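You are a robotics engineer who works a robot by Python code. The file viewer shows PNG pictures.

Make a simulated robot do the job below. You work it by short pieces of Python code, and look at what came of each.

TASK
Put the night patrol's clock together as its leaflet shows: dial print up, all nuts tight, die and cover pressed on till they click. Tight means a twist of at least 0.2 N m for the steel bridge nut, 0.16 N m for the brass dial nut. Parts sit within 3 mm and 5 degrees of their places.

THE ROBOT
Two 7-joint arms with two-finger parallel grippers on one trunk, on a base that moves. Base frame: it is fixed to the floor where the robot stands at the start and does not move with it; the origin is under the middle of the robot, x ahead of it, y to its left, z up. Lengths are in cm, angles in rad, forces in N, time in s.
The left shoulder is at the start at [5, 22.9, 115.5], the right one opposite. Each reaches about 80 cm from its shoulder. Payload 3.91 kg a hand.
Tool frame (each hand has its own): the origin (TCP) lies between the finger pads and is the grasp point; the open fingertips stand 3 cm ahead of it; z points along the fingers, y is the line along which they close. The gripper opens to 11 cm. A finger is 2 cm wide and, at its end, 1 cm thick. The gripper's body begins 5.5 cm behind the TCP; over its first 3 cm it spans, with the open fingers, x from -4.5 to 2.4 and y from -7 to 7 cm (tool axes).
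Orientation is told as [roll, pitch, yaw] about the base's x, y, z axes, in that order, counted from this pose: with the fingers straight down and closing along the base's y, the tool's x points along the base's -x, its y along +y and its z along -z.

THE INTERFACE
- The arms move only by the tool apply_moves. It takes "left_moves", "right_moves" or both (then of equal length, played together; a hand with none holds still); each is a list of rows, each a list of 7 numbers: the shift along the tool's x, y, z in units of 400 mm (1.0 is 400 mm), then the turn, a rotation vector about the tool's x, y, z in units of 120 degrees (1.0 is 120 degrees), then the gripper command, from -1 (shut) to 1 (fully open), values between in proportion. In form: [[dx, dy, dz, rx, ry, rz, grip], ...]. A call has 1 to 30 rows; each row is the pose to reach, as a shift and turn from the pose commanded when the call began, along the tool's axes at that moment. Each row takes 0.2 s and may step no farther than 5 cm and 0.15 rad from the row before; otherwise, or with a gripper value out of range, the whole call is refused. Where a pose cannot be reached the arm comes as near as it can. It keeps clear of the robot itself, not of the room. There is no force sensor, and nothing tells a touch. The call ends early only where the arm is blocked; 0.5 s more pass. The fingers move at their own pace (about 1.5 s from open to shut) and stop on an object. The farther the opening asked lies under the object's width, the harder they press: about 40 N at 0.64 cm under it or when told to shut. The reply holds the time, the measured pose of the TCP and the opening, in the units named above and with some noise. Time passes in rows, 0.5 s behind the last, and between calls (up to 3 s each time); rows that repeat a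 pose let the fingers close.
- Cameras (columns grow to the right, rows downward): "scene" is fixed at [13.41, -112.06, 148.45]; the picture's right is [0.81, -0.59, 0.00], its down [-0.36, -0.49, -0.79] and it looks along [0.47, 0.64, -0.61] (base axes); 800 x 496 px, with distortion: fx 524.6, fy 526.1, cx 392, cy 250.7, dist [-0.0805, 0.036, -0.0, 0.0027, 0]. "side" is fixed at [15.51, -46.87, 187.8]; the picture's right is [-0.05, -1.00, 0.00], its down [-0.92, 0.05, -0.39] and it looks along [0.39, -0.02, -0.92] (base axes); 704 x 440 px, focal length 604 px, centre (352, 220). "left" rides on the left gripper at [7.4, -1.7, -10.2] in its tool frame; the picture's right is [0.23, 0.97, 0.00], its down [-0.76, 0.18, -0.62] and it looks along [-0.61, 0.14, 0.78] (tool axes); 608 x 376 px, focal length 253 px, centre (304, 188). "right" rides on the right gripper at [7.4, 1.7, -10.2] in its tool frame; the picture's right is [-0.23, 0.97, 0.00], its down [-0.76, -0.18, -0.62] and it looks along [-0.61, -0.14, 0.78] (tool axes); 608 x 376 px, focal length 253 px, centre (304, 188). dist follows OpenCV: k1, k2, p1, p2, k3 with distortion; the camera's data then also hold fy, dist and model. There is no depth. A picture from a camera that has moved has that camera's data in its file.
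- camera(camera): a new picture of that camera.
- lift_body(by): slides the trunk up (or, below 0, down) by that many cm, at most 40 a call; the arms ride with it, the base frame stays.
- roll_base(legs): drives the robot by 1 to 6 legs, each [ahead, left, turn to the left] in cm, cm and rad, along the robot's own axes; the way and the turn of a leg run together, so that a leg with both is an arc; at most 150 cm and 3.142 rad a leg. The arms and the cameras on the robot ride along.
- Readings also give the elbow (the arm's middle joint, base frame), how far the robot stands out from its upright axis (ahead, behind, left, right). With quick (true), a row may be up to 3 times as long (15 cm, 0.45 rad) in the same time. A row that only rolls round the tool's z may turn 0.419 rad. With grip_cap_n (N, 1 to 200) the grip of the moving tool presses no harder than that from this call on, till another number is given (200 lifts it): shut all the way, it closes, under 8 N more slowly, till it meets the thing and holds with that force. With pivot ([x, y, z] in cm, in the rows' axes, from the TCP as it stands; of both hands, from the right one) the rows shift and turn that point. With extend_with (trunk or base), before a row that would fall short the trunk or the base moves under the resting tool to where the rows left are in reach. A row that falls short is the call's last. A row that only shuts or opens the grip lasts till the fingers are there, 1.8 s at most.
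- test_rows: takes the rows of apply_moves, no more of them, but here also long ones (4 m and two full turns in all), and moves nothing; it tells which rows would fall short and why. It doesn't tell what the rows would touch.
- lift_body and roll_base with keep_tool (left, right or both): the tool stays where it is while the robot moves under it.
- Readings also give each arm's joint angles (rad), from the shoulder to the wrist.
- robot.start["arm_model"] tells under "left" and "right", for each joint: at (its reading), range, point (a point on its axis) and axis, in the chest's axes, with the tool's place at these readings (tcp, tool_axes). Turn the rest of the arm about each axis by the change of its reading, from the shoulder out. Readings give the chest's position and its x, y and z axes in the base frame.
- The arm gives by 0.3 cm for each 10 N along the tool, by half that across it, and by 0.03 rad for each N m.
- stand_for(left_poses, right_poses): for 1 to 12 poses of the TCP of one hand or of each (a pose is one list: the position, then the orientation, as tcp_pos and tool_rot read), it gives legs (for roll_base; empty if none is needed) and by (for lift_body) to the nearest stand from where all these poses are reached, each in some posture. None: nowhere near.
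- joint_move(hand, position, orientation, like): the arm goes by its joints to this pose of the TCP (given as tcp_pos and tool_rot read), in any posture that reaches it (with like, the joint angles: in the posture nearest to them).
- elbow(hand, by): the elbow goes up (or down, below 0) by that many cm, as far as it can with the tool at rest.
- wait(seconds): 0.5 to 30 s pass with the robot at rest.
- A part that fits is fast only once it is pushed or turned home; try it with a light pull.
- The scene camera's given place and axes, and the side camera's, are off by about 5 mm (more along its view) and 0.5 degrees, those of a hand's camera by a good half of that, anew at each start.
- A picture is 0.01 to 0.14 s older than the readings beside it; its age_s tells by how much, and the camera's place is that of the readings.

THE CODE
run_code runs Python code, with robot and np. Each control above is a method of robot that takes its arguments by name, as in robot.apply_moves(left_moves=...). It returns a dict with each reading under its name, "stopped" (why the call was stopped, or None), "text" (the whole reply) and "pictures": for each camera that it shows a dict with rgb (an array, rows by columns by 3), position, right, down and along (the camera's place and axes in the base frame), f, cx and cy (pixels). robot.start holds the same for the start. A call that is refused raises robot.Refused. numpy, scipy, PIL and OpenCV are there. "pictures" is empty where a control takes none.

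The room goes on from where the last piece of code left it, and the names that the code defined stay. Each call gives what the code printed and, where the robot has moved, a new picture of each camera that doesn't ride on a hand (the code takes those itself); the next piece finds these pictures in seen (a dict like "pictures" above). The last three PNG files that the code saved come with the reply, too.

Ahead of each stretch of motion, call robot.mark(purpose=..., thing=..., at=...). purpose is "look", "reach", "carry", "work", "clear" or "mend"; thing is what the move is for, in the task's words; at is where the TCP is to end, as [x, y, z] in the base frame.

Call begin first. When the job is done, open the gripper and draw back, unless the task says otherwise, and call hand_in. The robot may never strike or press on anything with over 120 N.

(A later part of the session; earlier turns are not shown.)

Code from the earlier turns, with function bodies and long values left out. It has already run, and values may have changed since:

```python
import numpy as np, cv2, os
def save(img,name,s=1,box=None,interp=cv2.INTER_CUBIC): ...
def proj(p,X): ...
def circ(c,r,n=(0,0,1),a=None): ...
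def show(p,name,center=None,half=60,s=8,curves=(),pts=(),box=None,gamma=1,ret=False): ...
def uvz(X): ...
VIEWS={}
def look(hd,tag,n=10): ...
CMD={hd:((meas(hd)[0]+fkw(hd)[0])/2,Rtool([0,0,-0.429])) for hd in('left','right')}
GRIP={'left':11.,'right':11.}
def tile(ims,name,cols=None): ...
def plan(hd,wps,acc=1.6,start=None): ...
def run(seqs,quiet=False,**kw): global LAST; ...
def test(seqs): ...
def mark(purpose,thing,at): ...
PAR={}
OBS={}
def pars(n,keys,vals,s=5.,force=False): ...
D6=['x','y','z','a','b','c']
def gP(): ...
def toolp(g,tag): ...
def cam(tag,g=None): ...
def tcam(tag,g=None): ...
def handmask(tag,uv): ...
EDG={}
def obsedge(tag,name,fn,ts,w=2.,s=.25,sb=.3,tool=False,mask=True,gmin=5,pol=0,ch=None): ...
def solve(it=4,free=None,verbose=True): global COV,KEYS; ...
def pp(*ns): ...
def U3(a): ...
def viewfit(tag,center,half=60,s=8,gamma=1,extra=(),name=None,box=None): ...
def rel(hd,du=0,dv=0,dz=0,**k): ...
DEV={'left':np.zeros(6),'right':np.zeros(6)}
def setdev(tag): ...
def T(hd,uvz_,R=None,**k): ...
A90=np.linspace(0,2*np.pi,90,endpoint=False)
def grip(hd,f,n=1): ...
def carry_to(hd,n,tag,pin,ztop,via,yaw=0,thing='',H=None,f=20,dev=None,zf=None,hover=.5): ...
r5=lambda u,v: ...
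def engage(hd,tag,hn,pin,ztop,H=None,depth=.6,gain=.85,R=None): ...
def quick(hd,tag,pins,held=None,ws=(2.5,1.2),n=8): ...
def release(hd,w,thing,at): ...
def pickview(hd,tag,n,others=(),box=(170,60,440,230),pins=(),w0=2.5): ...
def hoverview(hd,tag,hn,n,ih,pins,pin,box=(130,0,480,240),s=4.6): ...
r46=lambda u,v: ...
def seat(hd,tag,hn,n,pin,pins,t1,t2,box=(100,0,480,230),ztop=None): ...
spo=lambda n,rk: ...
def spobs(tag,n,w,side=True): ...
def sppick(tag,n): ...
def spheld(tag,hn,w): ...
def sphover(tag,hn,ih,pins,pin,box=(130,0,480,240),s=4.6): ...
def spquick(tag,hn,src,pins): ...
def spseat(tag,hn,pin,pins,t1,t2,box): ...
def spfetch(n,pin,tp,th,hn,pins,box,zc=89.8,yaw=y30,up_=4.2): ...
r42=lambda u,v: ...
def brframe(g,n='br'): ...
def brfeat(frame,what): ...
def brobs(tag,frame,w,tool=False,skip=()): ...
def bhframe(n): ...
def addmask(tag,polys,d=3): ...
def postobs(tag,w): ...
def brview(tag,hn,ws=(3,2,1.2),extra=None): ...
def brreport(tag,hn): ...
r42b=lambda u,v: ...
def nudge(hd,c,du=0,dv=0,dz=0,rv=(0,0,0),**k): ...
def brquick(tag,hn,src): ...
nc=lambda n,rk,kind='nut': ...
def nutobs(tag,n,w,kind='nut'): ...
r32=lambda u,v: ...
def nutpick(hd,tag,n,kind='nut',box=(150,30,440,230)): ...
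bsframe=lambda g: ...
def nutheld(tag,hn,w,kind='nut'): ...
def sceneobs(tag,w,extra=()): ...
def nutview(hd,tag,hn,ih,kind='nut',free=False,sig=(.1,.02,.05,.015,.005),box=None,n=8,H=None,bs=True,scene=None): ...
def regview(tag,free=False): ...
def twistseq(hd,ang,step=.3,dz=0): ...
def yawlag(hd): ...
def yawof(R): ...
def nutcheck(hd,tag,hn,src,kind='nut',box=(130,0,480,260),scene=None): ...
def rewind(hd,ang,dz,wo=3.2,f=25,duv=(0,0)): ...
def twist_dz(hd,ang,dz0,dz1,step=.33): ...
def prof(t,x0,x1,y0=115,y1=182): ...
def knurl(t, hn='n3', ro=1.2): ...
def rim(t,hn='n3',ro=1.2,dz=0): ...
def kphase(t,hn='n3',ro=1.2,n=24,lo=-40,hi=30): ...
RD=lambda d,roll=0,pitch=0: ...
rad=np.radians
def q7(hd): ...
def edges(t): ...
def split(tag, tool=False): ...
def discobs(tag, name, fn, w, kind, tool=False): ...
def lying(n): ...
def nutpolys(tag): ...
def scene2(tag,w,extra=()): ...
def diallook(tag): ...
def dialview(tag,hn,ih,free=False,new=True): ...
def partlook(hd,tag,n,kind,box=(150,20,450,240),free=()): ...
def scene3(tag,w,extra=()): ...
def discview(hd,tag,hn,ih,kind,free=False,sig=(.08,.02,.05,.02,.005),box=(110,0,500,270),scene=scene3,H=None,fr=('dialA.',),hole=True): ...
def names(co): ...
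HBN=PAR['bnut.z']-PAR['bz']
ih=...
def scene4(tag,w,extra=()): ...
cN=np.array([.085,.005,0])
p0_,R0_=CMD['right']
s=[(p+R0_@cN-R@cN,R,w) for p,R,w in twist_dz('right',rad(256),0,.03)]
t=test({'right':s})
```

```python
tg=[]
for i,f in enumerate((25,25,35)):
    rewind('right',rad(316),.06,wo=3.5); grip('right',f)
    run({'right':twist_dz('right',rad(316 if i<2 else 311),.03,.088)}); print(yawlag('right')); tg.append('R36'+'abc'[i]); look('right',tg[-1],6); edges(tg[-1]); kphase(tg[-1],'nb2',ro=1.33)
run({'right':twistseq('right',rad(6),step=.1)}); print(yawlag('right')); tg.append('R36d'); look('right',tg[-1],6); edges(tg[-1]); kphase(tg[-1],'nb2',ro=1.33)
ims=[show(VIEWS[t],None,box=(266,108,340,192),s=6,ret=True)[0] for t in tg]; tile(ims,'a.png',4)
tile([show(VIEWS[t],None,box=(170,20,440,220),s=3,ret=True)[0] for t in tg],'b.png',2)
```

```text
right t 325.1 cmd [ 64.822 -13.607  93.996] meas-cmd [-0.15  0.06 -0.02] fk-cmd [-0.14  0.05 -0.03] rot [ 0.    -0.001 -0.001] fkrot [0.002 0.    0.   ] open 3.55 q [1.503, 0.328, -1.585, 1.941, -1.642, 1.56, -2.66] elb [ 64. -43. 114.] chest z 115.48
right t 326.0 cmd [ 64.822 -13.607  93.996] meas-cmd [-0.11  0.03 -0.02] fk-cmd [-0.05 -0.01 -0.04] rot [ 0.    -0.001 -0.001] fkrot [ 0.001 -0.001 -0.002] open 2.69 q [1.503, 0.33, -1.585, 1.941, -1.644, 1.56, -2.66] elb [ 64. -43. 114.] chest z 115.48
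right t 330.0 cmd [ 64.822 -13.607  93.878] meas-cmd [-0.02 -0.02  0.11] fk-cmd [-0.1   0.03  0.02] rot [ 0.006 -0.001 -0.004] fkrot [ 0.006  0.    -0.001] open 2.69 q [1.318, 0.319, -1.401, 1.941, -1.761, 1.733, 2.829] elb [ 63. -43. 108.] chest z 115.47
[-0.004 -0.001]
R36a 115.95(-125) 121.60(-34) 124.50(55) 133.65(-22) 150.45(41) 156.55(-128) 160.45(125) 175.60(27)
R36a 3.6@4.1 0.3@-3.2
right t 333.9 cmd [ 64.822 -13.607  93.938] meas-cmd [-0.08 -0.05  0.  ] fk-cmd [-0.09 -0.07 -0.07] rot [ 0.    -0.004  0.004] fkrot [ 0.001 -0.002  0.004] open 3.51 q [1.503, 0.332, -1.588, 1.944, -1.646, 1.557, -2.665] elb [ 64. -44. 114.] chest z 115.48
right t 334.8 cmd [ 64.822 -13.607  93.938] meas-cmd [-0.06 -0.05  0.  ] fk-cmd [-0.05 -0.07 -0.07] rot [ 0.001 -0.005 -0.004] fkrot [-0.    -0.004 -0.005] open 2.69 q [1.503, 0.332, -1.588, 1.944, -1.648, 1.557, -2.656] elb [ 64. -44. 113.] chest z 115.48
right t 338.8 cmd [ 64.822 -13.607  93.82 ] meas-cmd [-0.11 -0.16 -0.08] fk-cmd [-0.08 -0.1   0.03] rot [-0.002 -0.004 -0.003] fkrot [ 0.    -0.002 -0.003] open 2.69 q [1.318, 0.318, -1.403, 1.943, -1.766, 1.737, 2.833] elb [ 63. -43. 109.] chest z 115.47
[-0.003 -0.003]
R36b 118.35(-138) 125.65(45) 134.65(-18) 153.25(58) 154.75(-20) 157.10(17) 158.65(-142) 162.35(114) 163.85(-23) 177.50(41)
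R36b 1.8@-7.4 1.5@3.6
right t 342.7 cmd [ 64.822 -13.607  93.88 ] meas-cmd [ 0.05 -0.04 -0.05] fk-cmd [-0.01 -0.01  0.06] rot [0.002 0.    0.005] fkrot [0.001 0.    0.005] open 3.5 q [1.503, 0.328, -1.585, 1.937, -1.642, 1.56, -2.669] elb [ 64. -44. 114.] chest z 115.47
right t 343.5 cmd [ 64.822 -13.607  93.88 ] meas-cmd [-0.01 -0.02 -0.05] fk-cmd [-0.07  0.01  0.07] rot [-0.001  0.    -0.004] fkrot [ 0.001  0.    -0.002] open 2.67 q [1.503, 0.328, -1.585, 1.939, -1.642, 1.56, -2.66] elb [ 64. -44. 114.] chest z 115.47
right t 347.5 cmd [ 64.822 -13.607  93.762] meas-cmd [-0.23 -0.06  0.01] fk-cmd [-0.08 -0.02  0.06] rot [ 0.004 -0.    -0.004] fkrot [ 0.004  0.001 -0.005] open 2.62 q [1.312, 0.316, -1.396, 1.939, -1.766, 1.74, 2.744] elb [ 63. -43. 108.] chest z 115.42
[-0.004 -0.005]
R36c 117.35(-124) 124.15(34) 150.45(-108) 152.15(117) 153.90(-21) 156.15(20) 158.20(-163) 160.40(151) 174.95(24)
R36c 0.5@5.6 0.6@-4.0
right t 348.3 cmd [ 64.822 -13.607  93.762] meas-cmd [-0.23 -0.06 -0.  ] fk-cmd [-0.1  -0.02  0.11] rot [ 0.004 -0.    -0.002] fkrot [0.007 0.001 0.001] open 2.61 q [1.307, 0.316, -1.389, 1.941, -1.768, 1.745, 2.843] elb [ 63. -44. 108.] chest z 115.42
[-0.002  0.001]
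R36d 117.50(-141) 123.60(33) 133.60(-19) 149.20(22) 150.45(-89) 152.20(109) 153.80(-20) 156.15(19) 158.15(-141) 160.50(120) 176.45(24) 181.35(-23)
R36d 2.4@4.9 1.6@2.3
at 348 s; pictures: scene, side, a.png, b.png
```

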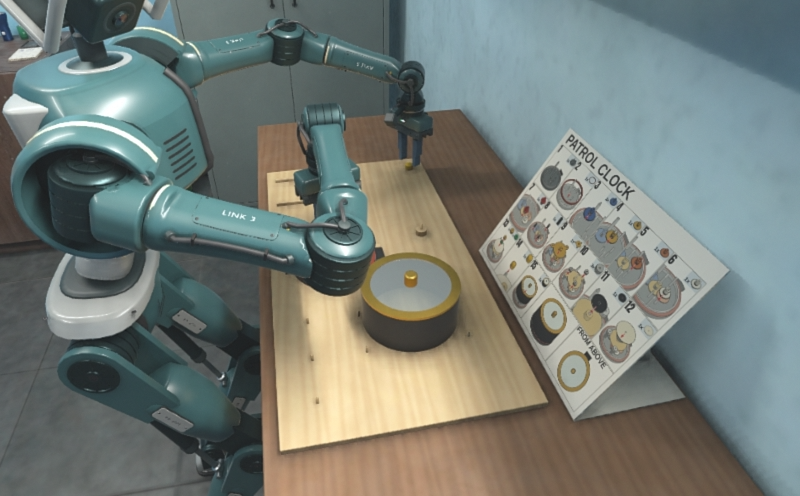

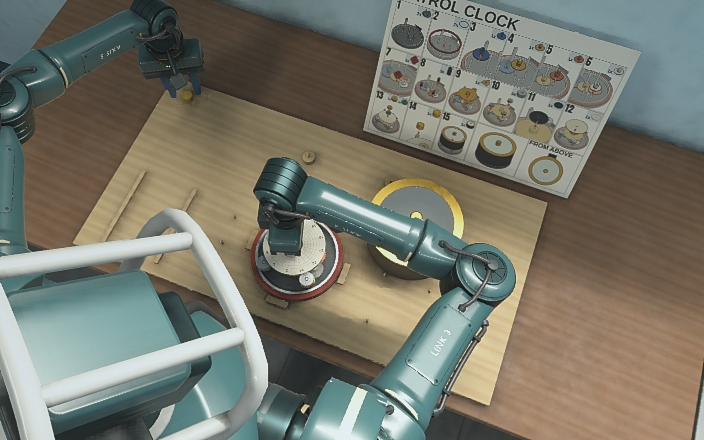

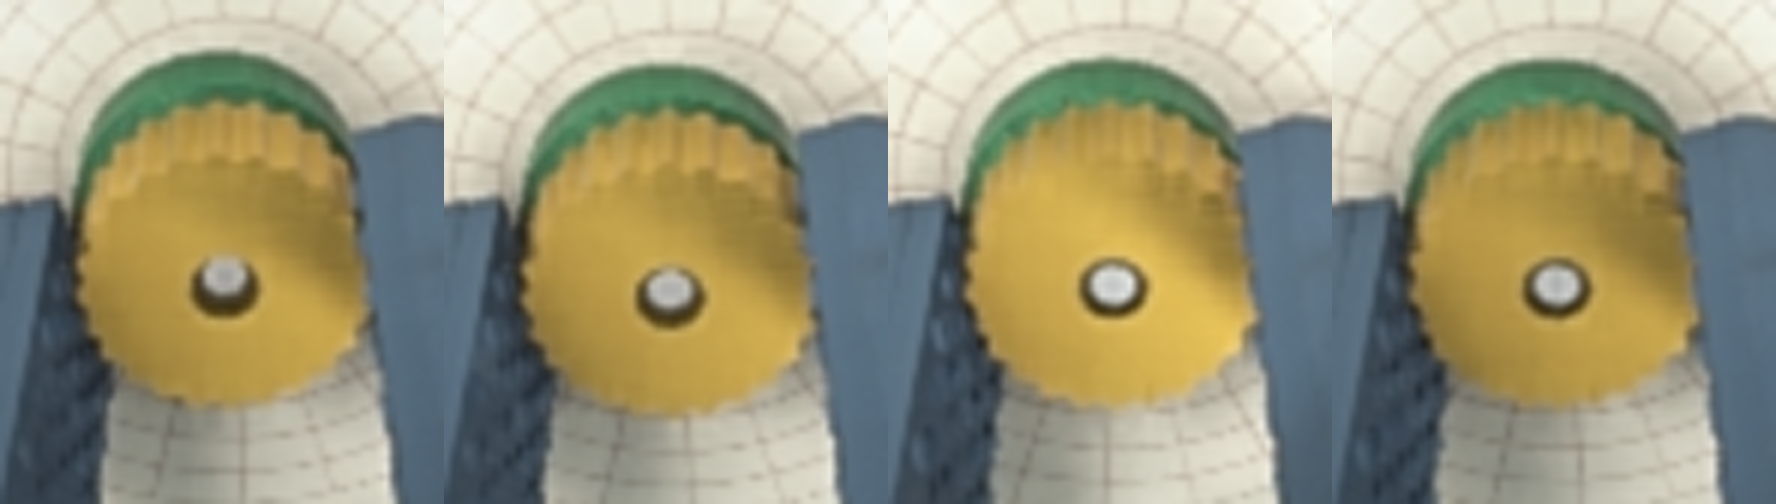

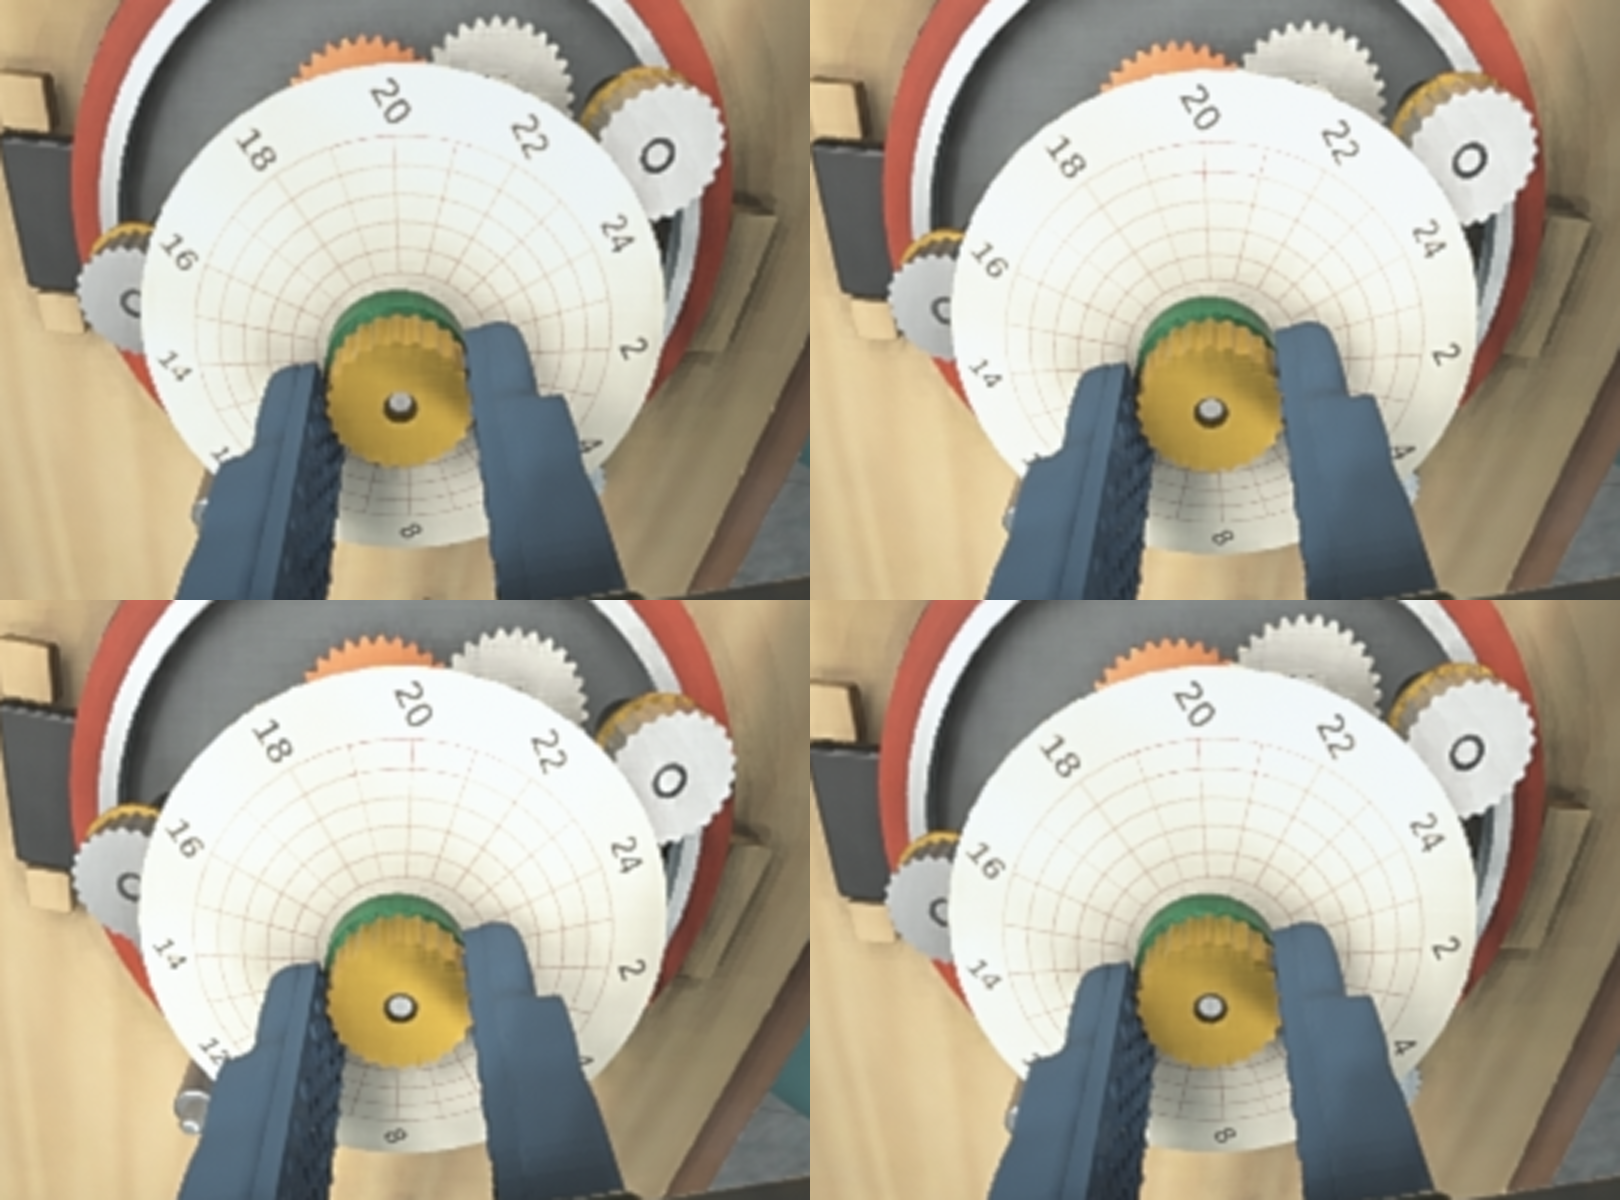

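```python
rewind('right',rad(316),.06,wo=3.5); grip('right',35); print(yawlag('right'))
tg=['R37']; look('right','R37',6); edges('R37')
for i,a in enumerate((130,90,96)):
    run({'right':twist_dz('right',rad(a),.03*(i==0),a/4000)}); lg=yawlag('right'); print(lg)
    tg.append('R38'+'abc'[i]); look('right',tg[-1],6); edges(tg[-1])
    if lg.mean()>.007: break
ims=[show(VIEWS[t],None,box=(266,108,340,192),s=6,ret=True)[0] for t in tg]; tile(ims,'a.png',4)
```

```text
right t 352.0 cmd [ 64.822 -13.607  93.822] meas-cmd [-0.26 -0.05 -0.02] fk-cmd [-0.1  -0.1   0.02] rot [ 0.002 -0.004  0.002] fkrot [ 0.002 -0.002  0.001] open 3.52 q [1.501, 0.332, -1.585, 1.944, -1.646, 1.559, -2.644] elb [ 64. -44. 113.] chest z 115.42
right t 352.8 cmd [ 64.822 -13.607  93.822] meas-cmd [-0.22 -0.06 -0.01] fk-cmd [-0.06 -0.1   0.02] rot [ 0.    -0.005  0.002] fkrot [ 0.001 -0.004  0.003] open 2.62 q [1.501, 0.332, -1.585, 1.944, -1.648, 1.559, -2.646] elb [ 64. -44. 113.] chest z 115.42
[0.002 0.003]
R37 117.60(-164) 119.75(21) 124.35(68) 133.20(-18) 150.35(-51) 151.70(39) 157.60(-48) 160.45(38) 175.00(134) 180.35(-19)
right t 354.8 cmd [ 64.822 -13.607  93.759] meas-cmd [-0.21 -0.09  0.01] fk-cmd [-0.07 -0.08 -0.07] rot [-0.004  0.003 -0.002] fkrot [-0.003  0.002 -0.002] open 2.62 q [1.445, 0.328, -1.534, 1.939, -1.682, 1.614, -0.379] elb [ 64. -44. 112.] chest z 115.43
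[-0.002 -0.002]
R38a 116.50(-64) 121.45(-15) 123.40(21) 132.80(107) 149.05(20) 150.40(-166) 151.80(163) 158.40(-212) 160.40(209) 161.85(-25) 175.40(17) 180.35(-28)
right t 356.4 cmd [ 64.822 -13.607  93.737] meas-cmd [-0.02  0.02 -0.06] fk-cmd [-0.01 -0.02 -0.09] rot [-0.002  0.001  0.009] fkrot [0.001 0.002 0.007] open 2.67 q [1.396, 0.325, -1.485, 1.936, -1.712, 1.658, 1.175] elb [ 64. -43. 111.] chest z 115.41
[0.009 0.007]
R38b 117.55(-164) 119.65(18) 123.50(29) 126.40(-20) 136.40(-19) 151.80(-60) 153.60(86) 155.50(-23) 159.55(-95) 161.55(83) 171.75(15) 175.50(100) 177.40(-34) 178.70(29)
at 356 s; pictures: scene, side, a.png
```

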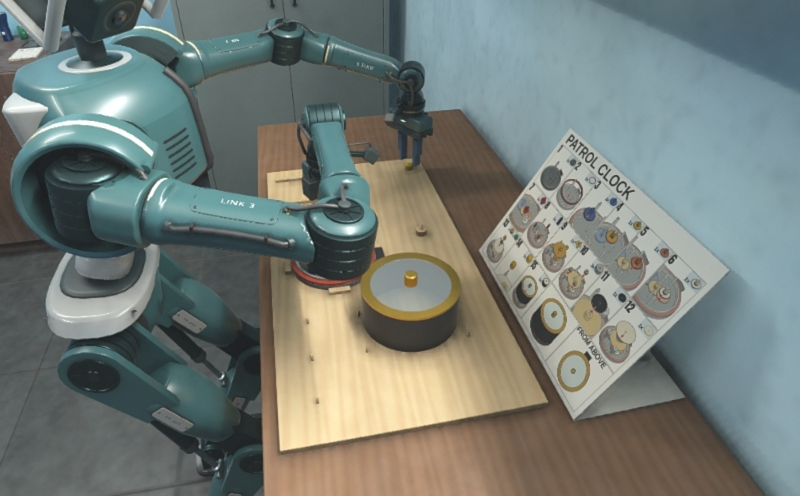

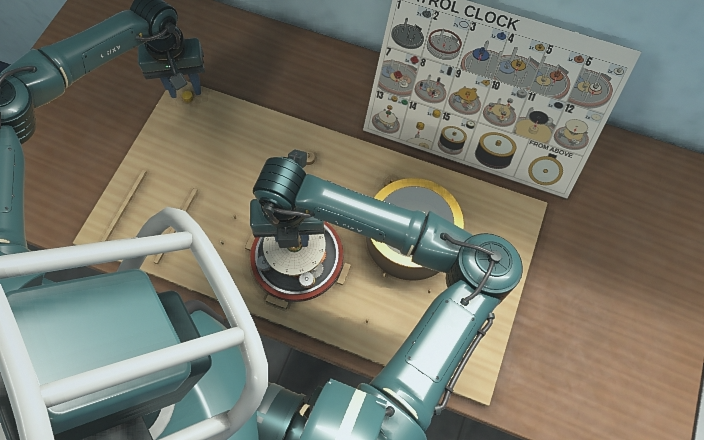

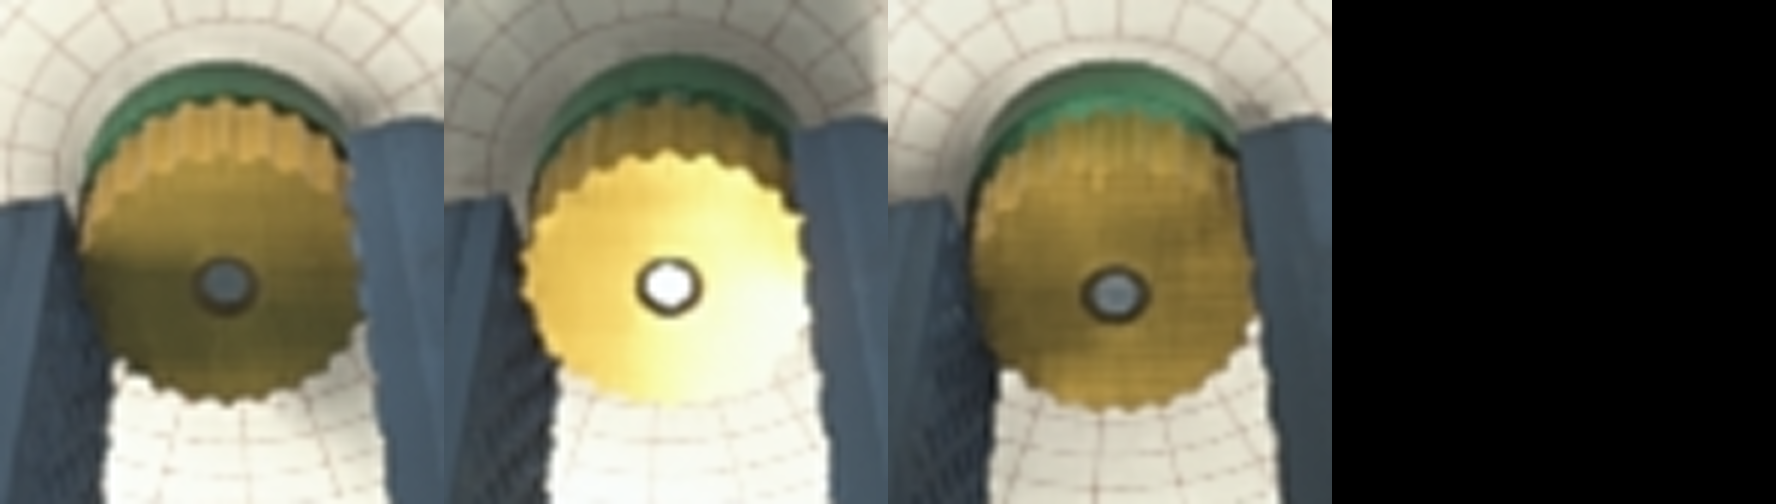

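```python
run({'right':twistseq('right',rad(7),step=.1)},grip_cap_n=40); print(yawlag('right')); look('right','R38c',8)
def strip(t,hn,r0,r1):
    st=np.array([rim(t,hn,ro=r)[1] for r in np.arange(r0,r1,.01)]); st=np.roll(st,90,1); st=(st-st.min())/(np.ptp(st))*255
    return cv2.resize(st.astype(np.uint8),None,fx=2.4,fy=2.4)[:,:,None].repeat(3,2)
tile([strip(t,'nb2',1.0,1.7) for t in('R38a','R38b','R38c')],'a.png',1)
for t in('R38b','R38c'): kphase(t,'nb2',ro=1.36)
tile([show(VIEWS[t],None,box=(266,108,340,192),s=9,ret=True)[0] for t in('R38b','R38c')],'b.png',2)
```

```text
right t 357.2 cmd [ 64.822 -13.607  93.737] meas-cmd [-0.16 -0.08  0.03] fk-cmd [-0.09 -0.06 -0.07] rot [-0.     0.     0.012] fkrot [-0.002 -0.     0.011] open 2.68 q [1.393, 0.325, -1.482, 1.941, -1.717, 1.663, 1.297] elb [ 64. -44. 110.] chest z 115.41
[0.012 0.011]
R38b 0.1@5.5 13.0@-1.5
R38c 2.1@-6.2 6.9@5.2
at 357 s; pictures: scene, side, a.png, b.png
```

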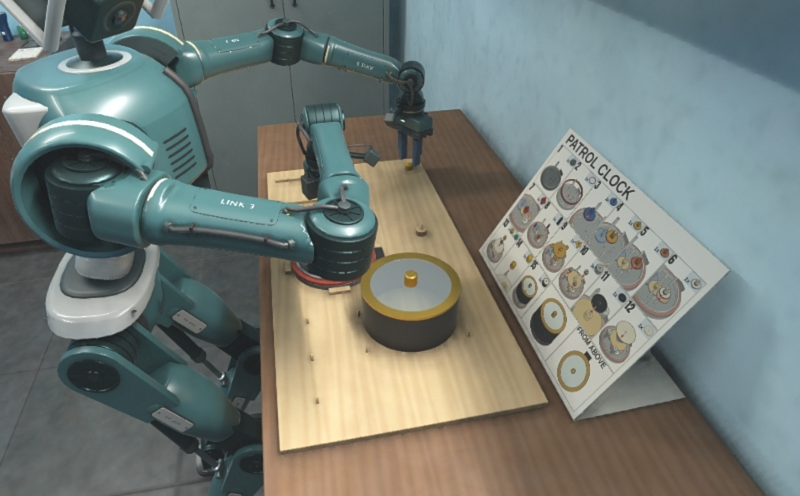

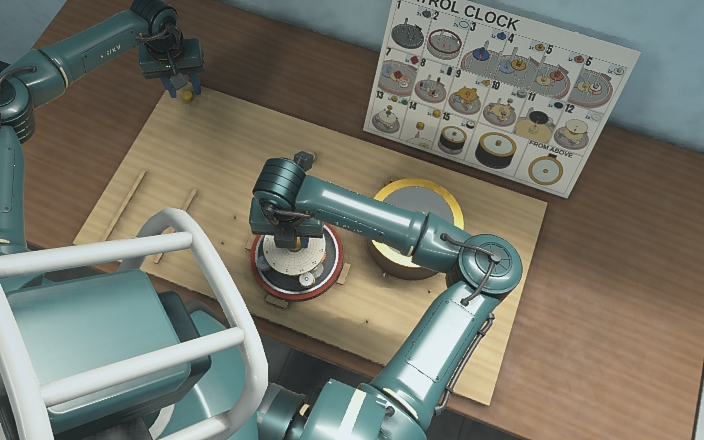

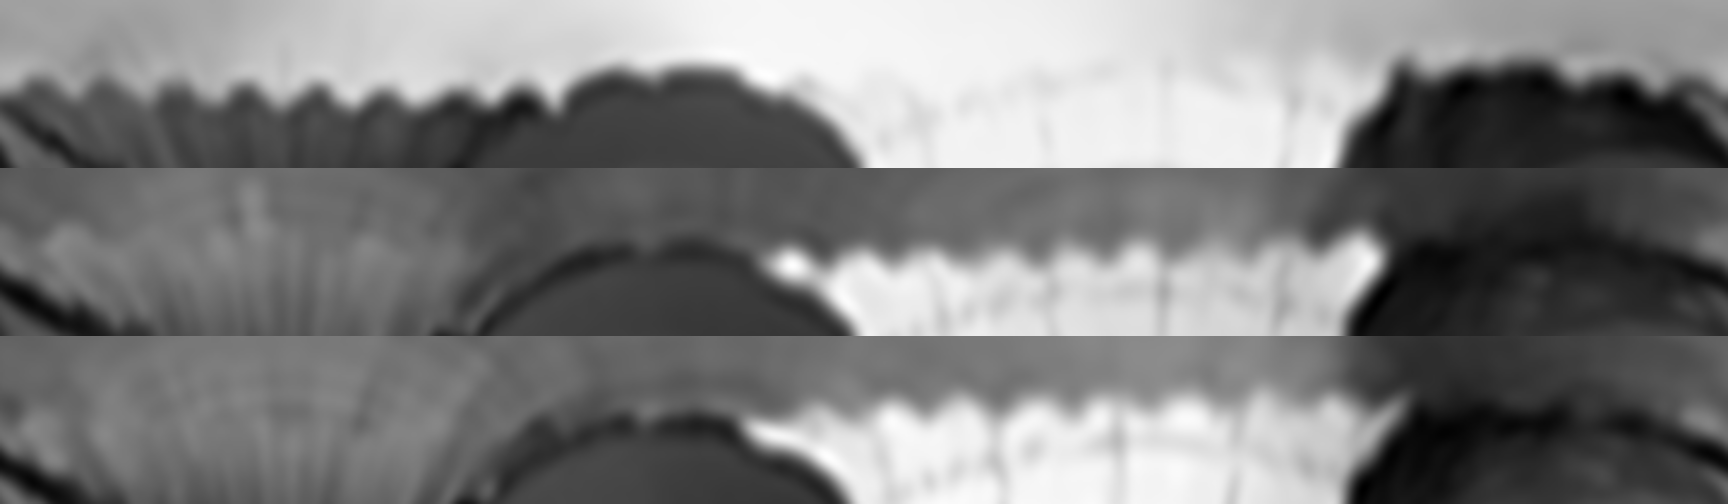

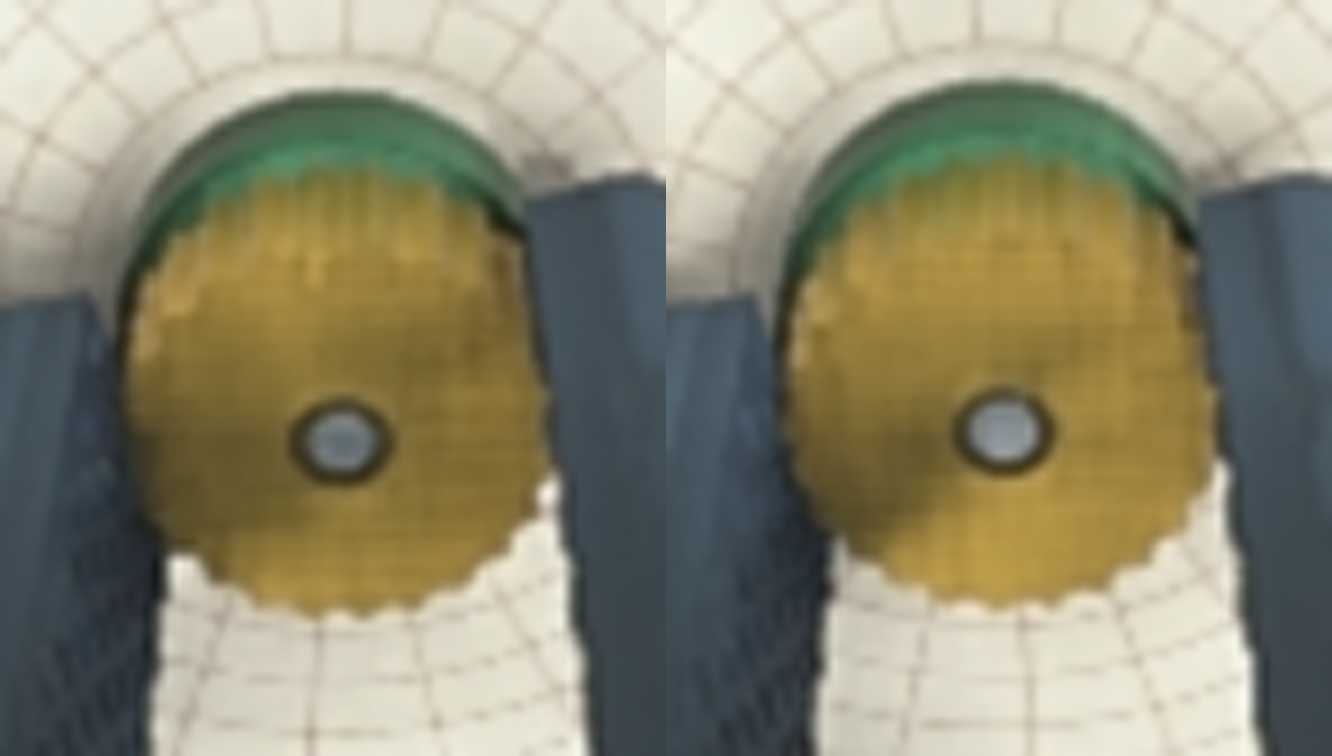

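```python
pars('di',['ro','ri','h','th'],[1.1,.25,1.15,1.15],[.1,.03,.1,.1],True)
def dieobs(tag,w,fn=None,tool=False,name='die'):
    discobs(tag,name,fn or lying('die'),w,'di',tool); OBS.pop((tag,name+'i'),None); EDG.pop((tag,name+'i'),None)
OBS['dieh','x']=lambda g:np.array([(g('die.z')-g('di.th')-g('bz'))/.01])
look('left','L68'); regview('L68')
for w in(5,3,2,1.2):
    for t in('L68','L3','L12','L8'): dieobs(t,w)
    solve(2,free=['vL68.','die.','di.'],verbose=False)
pp('die');pp('di');setdev('L68'); t_,Rt=toolp(gP(),'L68'); print(Rt.T@(U3(gP()('die','uvz'))-t_))
tile([viewfit(t,U3(gP()('die','uvz')),half=32,s=10) for t in('L68','L3','L12','L8')],'a.png',2)
g=gP(); pp('cov'); Xb=U3([*g('cov','uv'),92]); Ls_=[]
for t in VIEWS:
    try:
        c=cam(t); uv=proj(c,Xb); d=np.dot(Xb-c['position'],c['along'])
        if d>0 and 10<uv[0]<600 and 10<uv[1]<300 and handmask(t,uv[None])[0]: Ls_.append((round(float(np.linalg.norm(Xb-c['position'])),1),t))
    except Exception as e: pass
print(sorted(Ls_)); tile([cv2.resize(VIEWS[t]['rgb'],None,fx=1.5,fy=1.5) for a,t in sorted(Ls_)[:6]],'b.png',2)
```

```text
die u=88.281(0.013) v=20.919(0.013) z=84.481(0.018)
di ro=1.013(0.011) ri=0.250(0.030) h=1.150(0.100) th=1.277(0.019)
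dev left [ 0.112  0.003 -0.083] [ 0.001 -0.002  0.   ] true [88.339 20.927 88.102]
[0.062 0.024 3.621]
cov u=76.035(-1.000) v=-31.732(-1.000) z=91.028(-1.000) ro=8.400(-1.000) ri=6.752(-1.000)
[]
Traceback (most recent call last):
  File "code127", line 18, in <module>
    print(sorted(Ls_)); tile([cv2.resize(VIEWS[t]['rgb'],None,fx=1.5,fy=1.5) for a,t in sorted(Ls_)[:6]],'b.png',2)
                        ~~~~^^^^^^^^^^^^^^^^^^^^^^^^^^^^^^^^^^^^^^^^^^^^^^^^^^^^^^^^^^^^^^^^^^^^^^^^^^^^^^^^^^^^^^^
  File "code14", line 22, in tile
    cols=cols or len(ims); H=max(i.shape[0] for i in ims);W=max(i.shape[1] for i in ims); rows=-(-len(ims)//cols)
                             ~~~^^^^^^^^^^^^^^^^^^^^^^^^^
ValueError: max() iterable argument is empty
at 357 s; pictures: a.png
```

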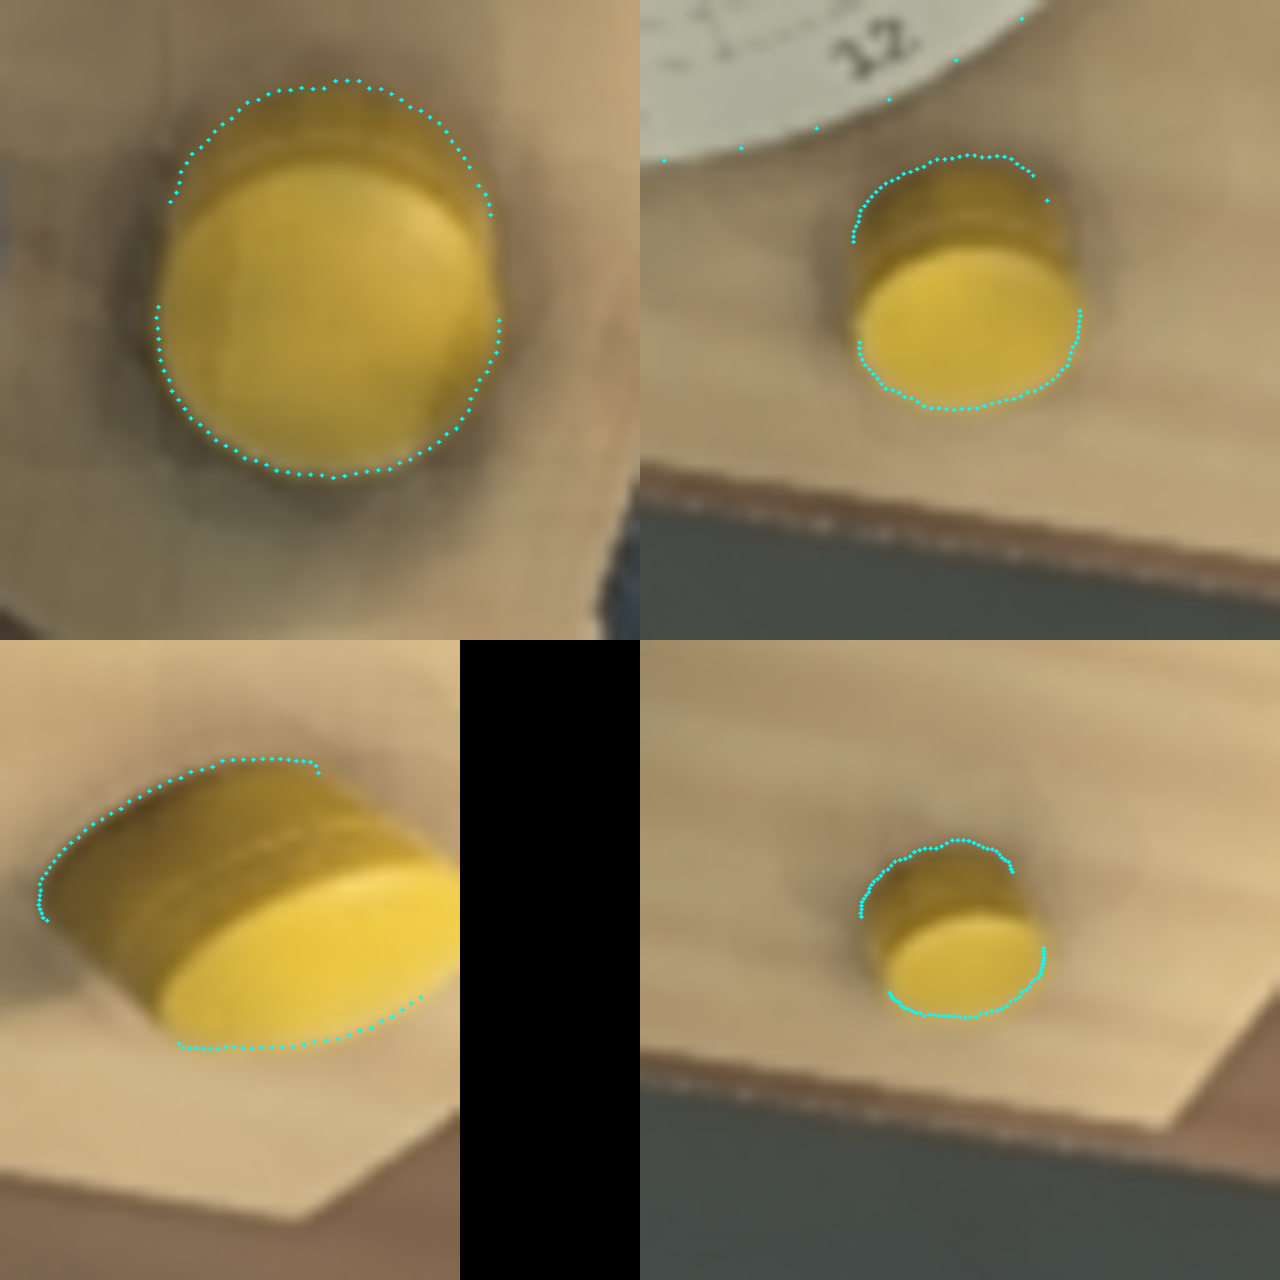

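```python
def dieobs(tag,w,fn=None,tool=False,name='die'):
    fn=fn or lying('die'); g=gP(); cp=(tcam if tool else cam)(tag)['position']; X=fn(lambda g:g('di.ro'),0)(g,A90); C=X.mean(0)
    dd=((X-C)[:,:2]*(cp-X)[:,:2]).sum(1)/np.linalg.norm((cp-X)[:,:2],axis=1); near=dd>.3
    obsedge(tag,name+'o',fn(lambda g:g('di.ro'),0),A90[dd<0],w,s=.4,tool=tool)
    obsedge(tag,name+'n',fn(lambda g:g('di.ro'),0),A90[near],min(w,2),s=.4,tool=tool)
    obsedge(tag,name+'b',fn(lambda g:g('di.ro'),lambda g:g('di.th')),A90[near],w,s=.5,tool=tool)
for w in(2,1.2):
    for t in('L68','L3','L12','L8'): dieobs(t,w)
    solve(2,free=['vL68.','die.','di.'],verbose=False)
pp('die');pp('di');setdev('L68')
dU,dV=gP()('die','uv'); kU,kV=gP()('cov','uv'); DEV['right']=gP()('oright',D6); YC=yawof(CMD['right'][1]); print(YC)
sr=plan('right',[rel('right',0,0,4,r=2,w=4.4),T('right',(kU-1,kV+1.6,99),RD(YC),r=2),T('right',(kU,kV,97.),RD(YC),v=1.8)],start=(CMD['right'][0],CMD['right'][1],4.4))
sl=plan('left',[T('left',(dU,dV,86.48),RD(30),v=.8)]); sl=[(CMD['left'][0],CMD['left'][1],GRIP['left'])]*max(0,len(sr)-len(sl))+sl
t=test({'left':sl,'right':sr})
if 'fall short' not in t:
    release('right',4.4,'brass dial nut',U3([kU,kV,97]))
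    mark('reach','die',U3([dU,dV,86.48]))
    run({'left':sl,'right':sr})
    look('left','L69'); regview('L69')
    for w in(3,2,1.2): dieobs('L69',w); solve(2,free=['vL69.','die.','di.'],verbose=False)
    pp('die');pp('di');setdev('L69'); t_,Rt=toolp(gP(),'L69'); print(Rt.T@(U3(gP()('die','uvz'))-t_))
    viewfit('L69',None,s=5,box=(150,30,440,230),name='a.png')
    look('right','R39'); regview('R39'); save(VIEWS['R39'],'b.png',3)
```

```text
die u=88.291(0.014) v=20.927(0.013) z=84.446(0.017)
di ro=1.025(0.010) ri=0.250(0.030) h=1.150(0.100) th=1.242(0.018)
dev left [ 0.117  0.004 -0.08 ] [ 0.001 -0.002  0.   ] true [88.344 20.928 88.105]
196.91643937054658
9 rows: every row is in reach
left t 360.0 cmd [88.174 20.923 86.56 ] meas-cmd [0.13 0.16 0.05] fk-cmd [ 0.16  0.08 -0.05] rot [-0.001 -0.004  0.001] fkrot [ 0.001 -0.005  0.001] open 3.85 q [1.55, 0.634, -1.927, 0.946, -1.365, 1.262, -2.335] elb [ 60.  27. 114.] chest z 115.41
right t 360.0 cmd [ 76.085 -31.721  97.01 ] meas-cmd [-0.09 -0.18  0.05] fk-cmd [ 0.01 -0.18 -0.09] rot [-0.001  0.002  0.004] fkrot [-0.001  0.     0.003] open 4.4 q [1.431, 0.759, -1.37, 1.752, -1.653, 1.693, 0.682] elb [ 58. -55. 113.] chest z 115.41
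die u=88.295(0.010) v=20.931(0.010) z=84.442(0.016)
di ro=1.029(0.008) ri=0.250(0.030) h=1.150(0.100) th=1.237(0.017)
dev left [ 0.149  0.047 -0.005] [ 0.001 -0.003  0.001] true [88.323 20.969 86.554]
[ 0.046 -0.019  2.112]
at 360 s; pictures: scene, side, a.png, b.png
```

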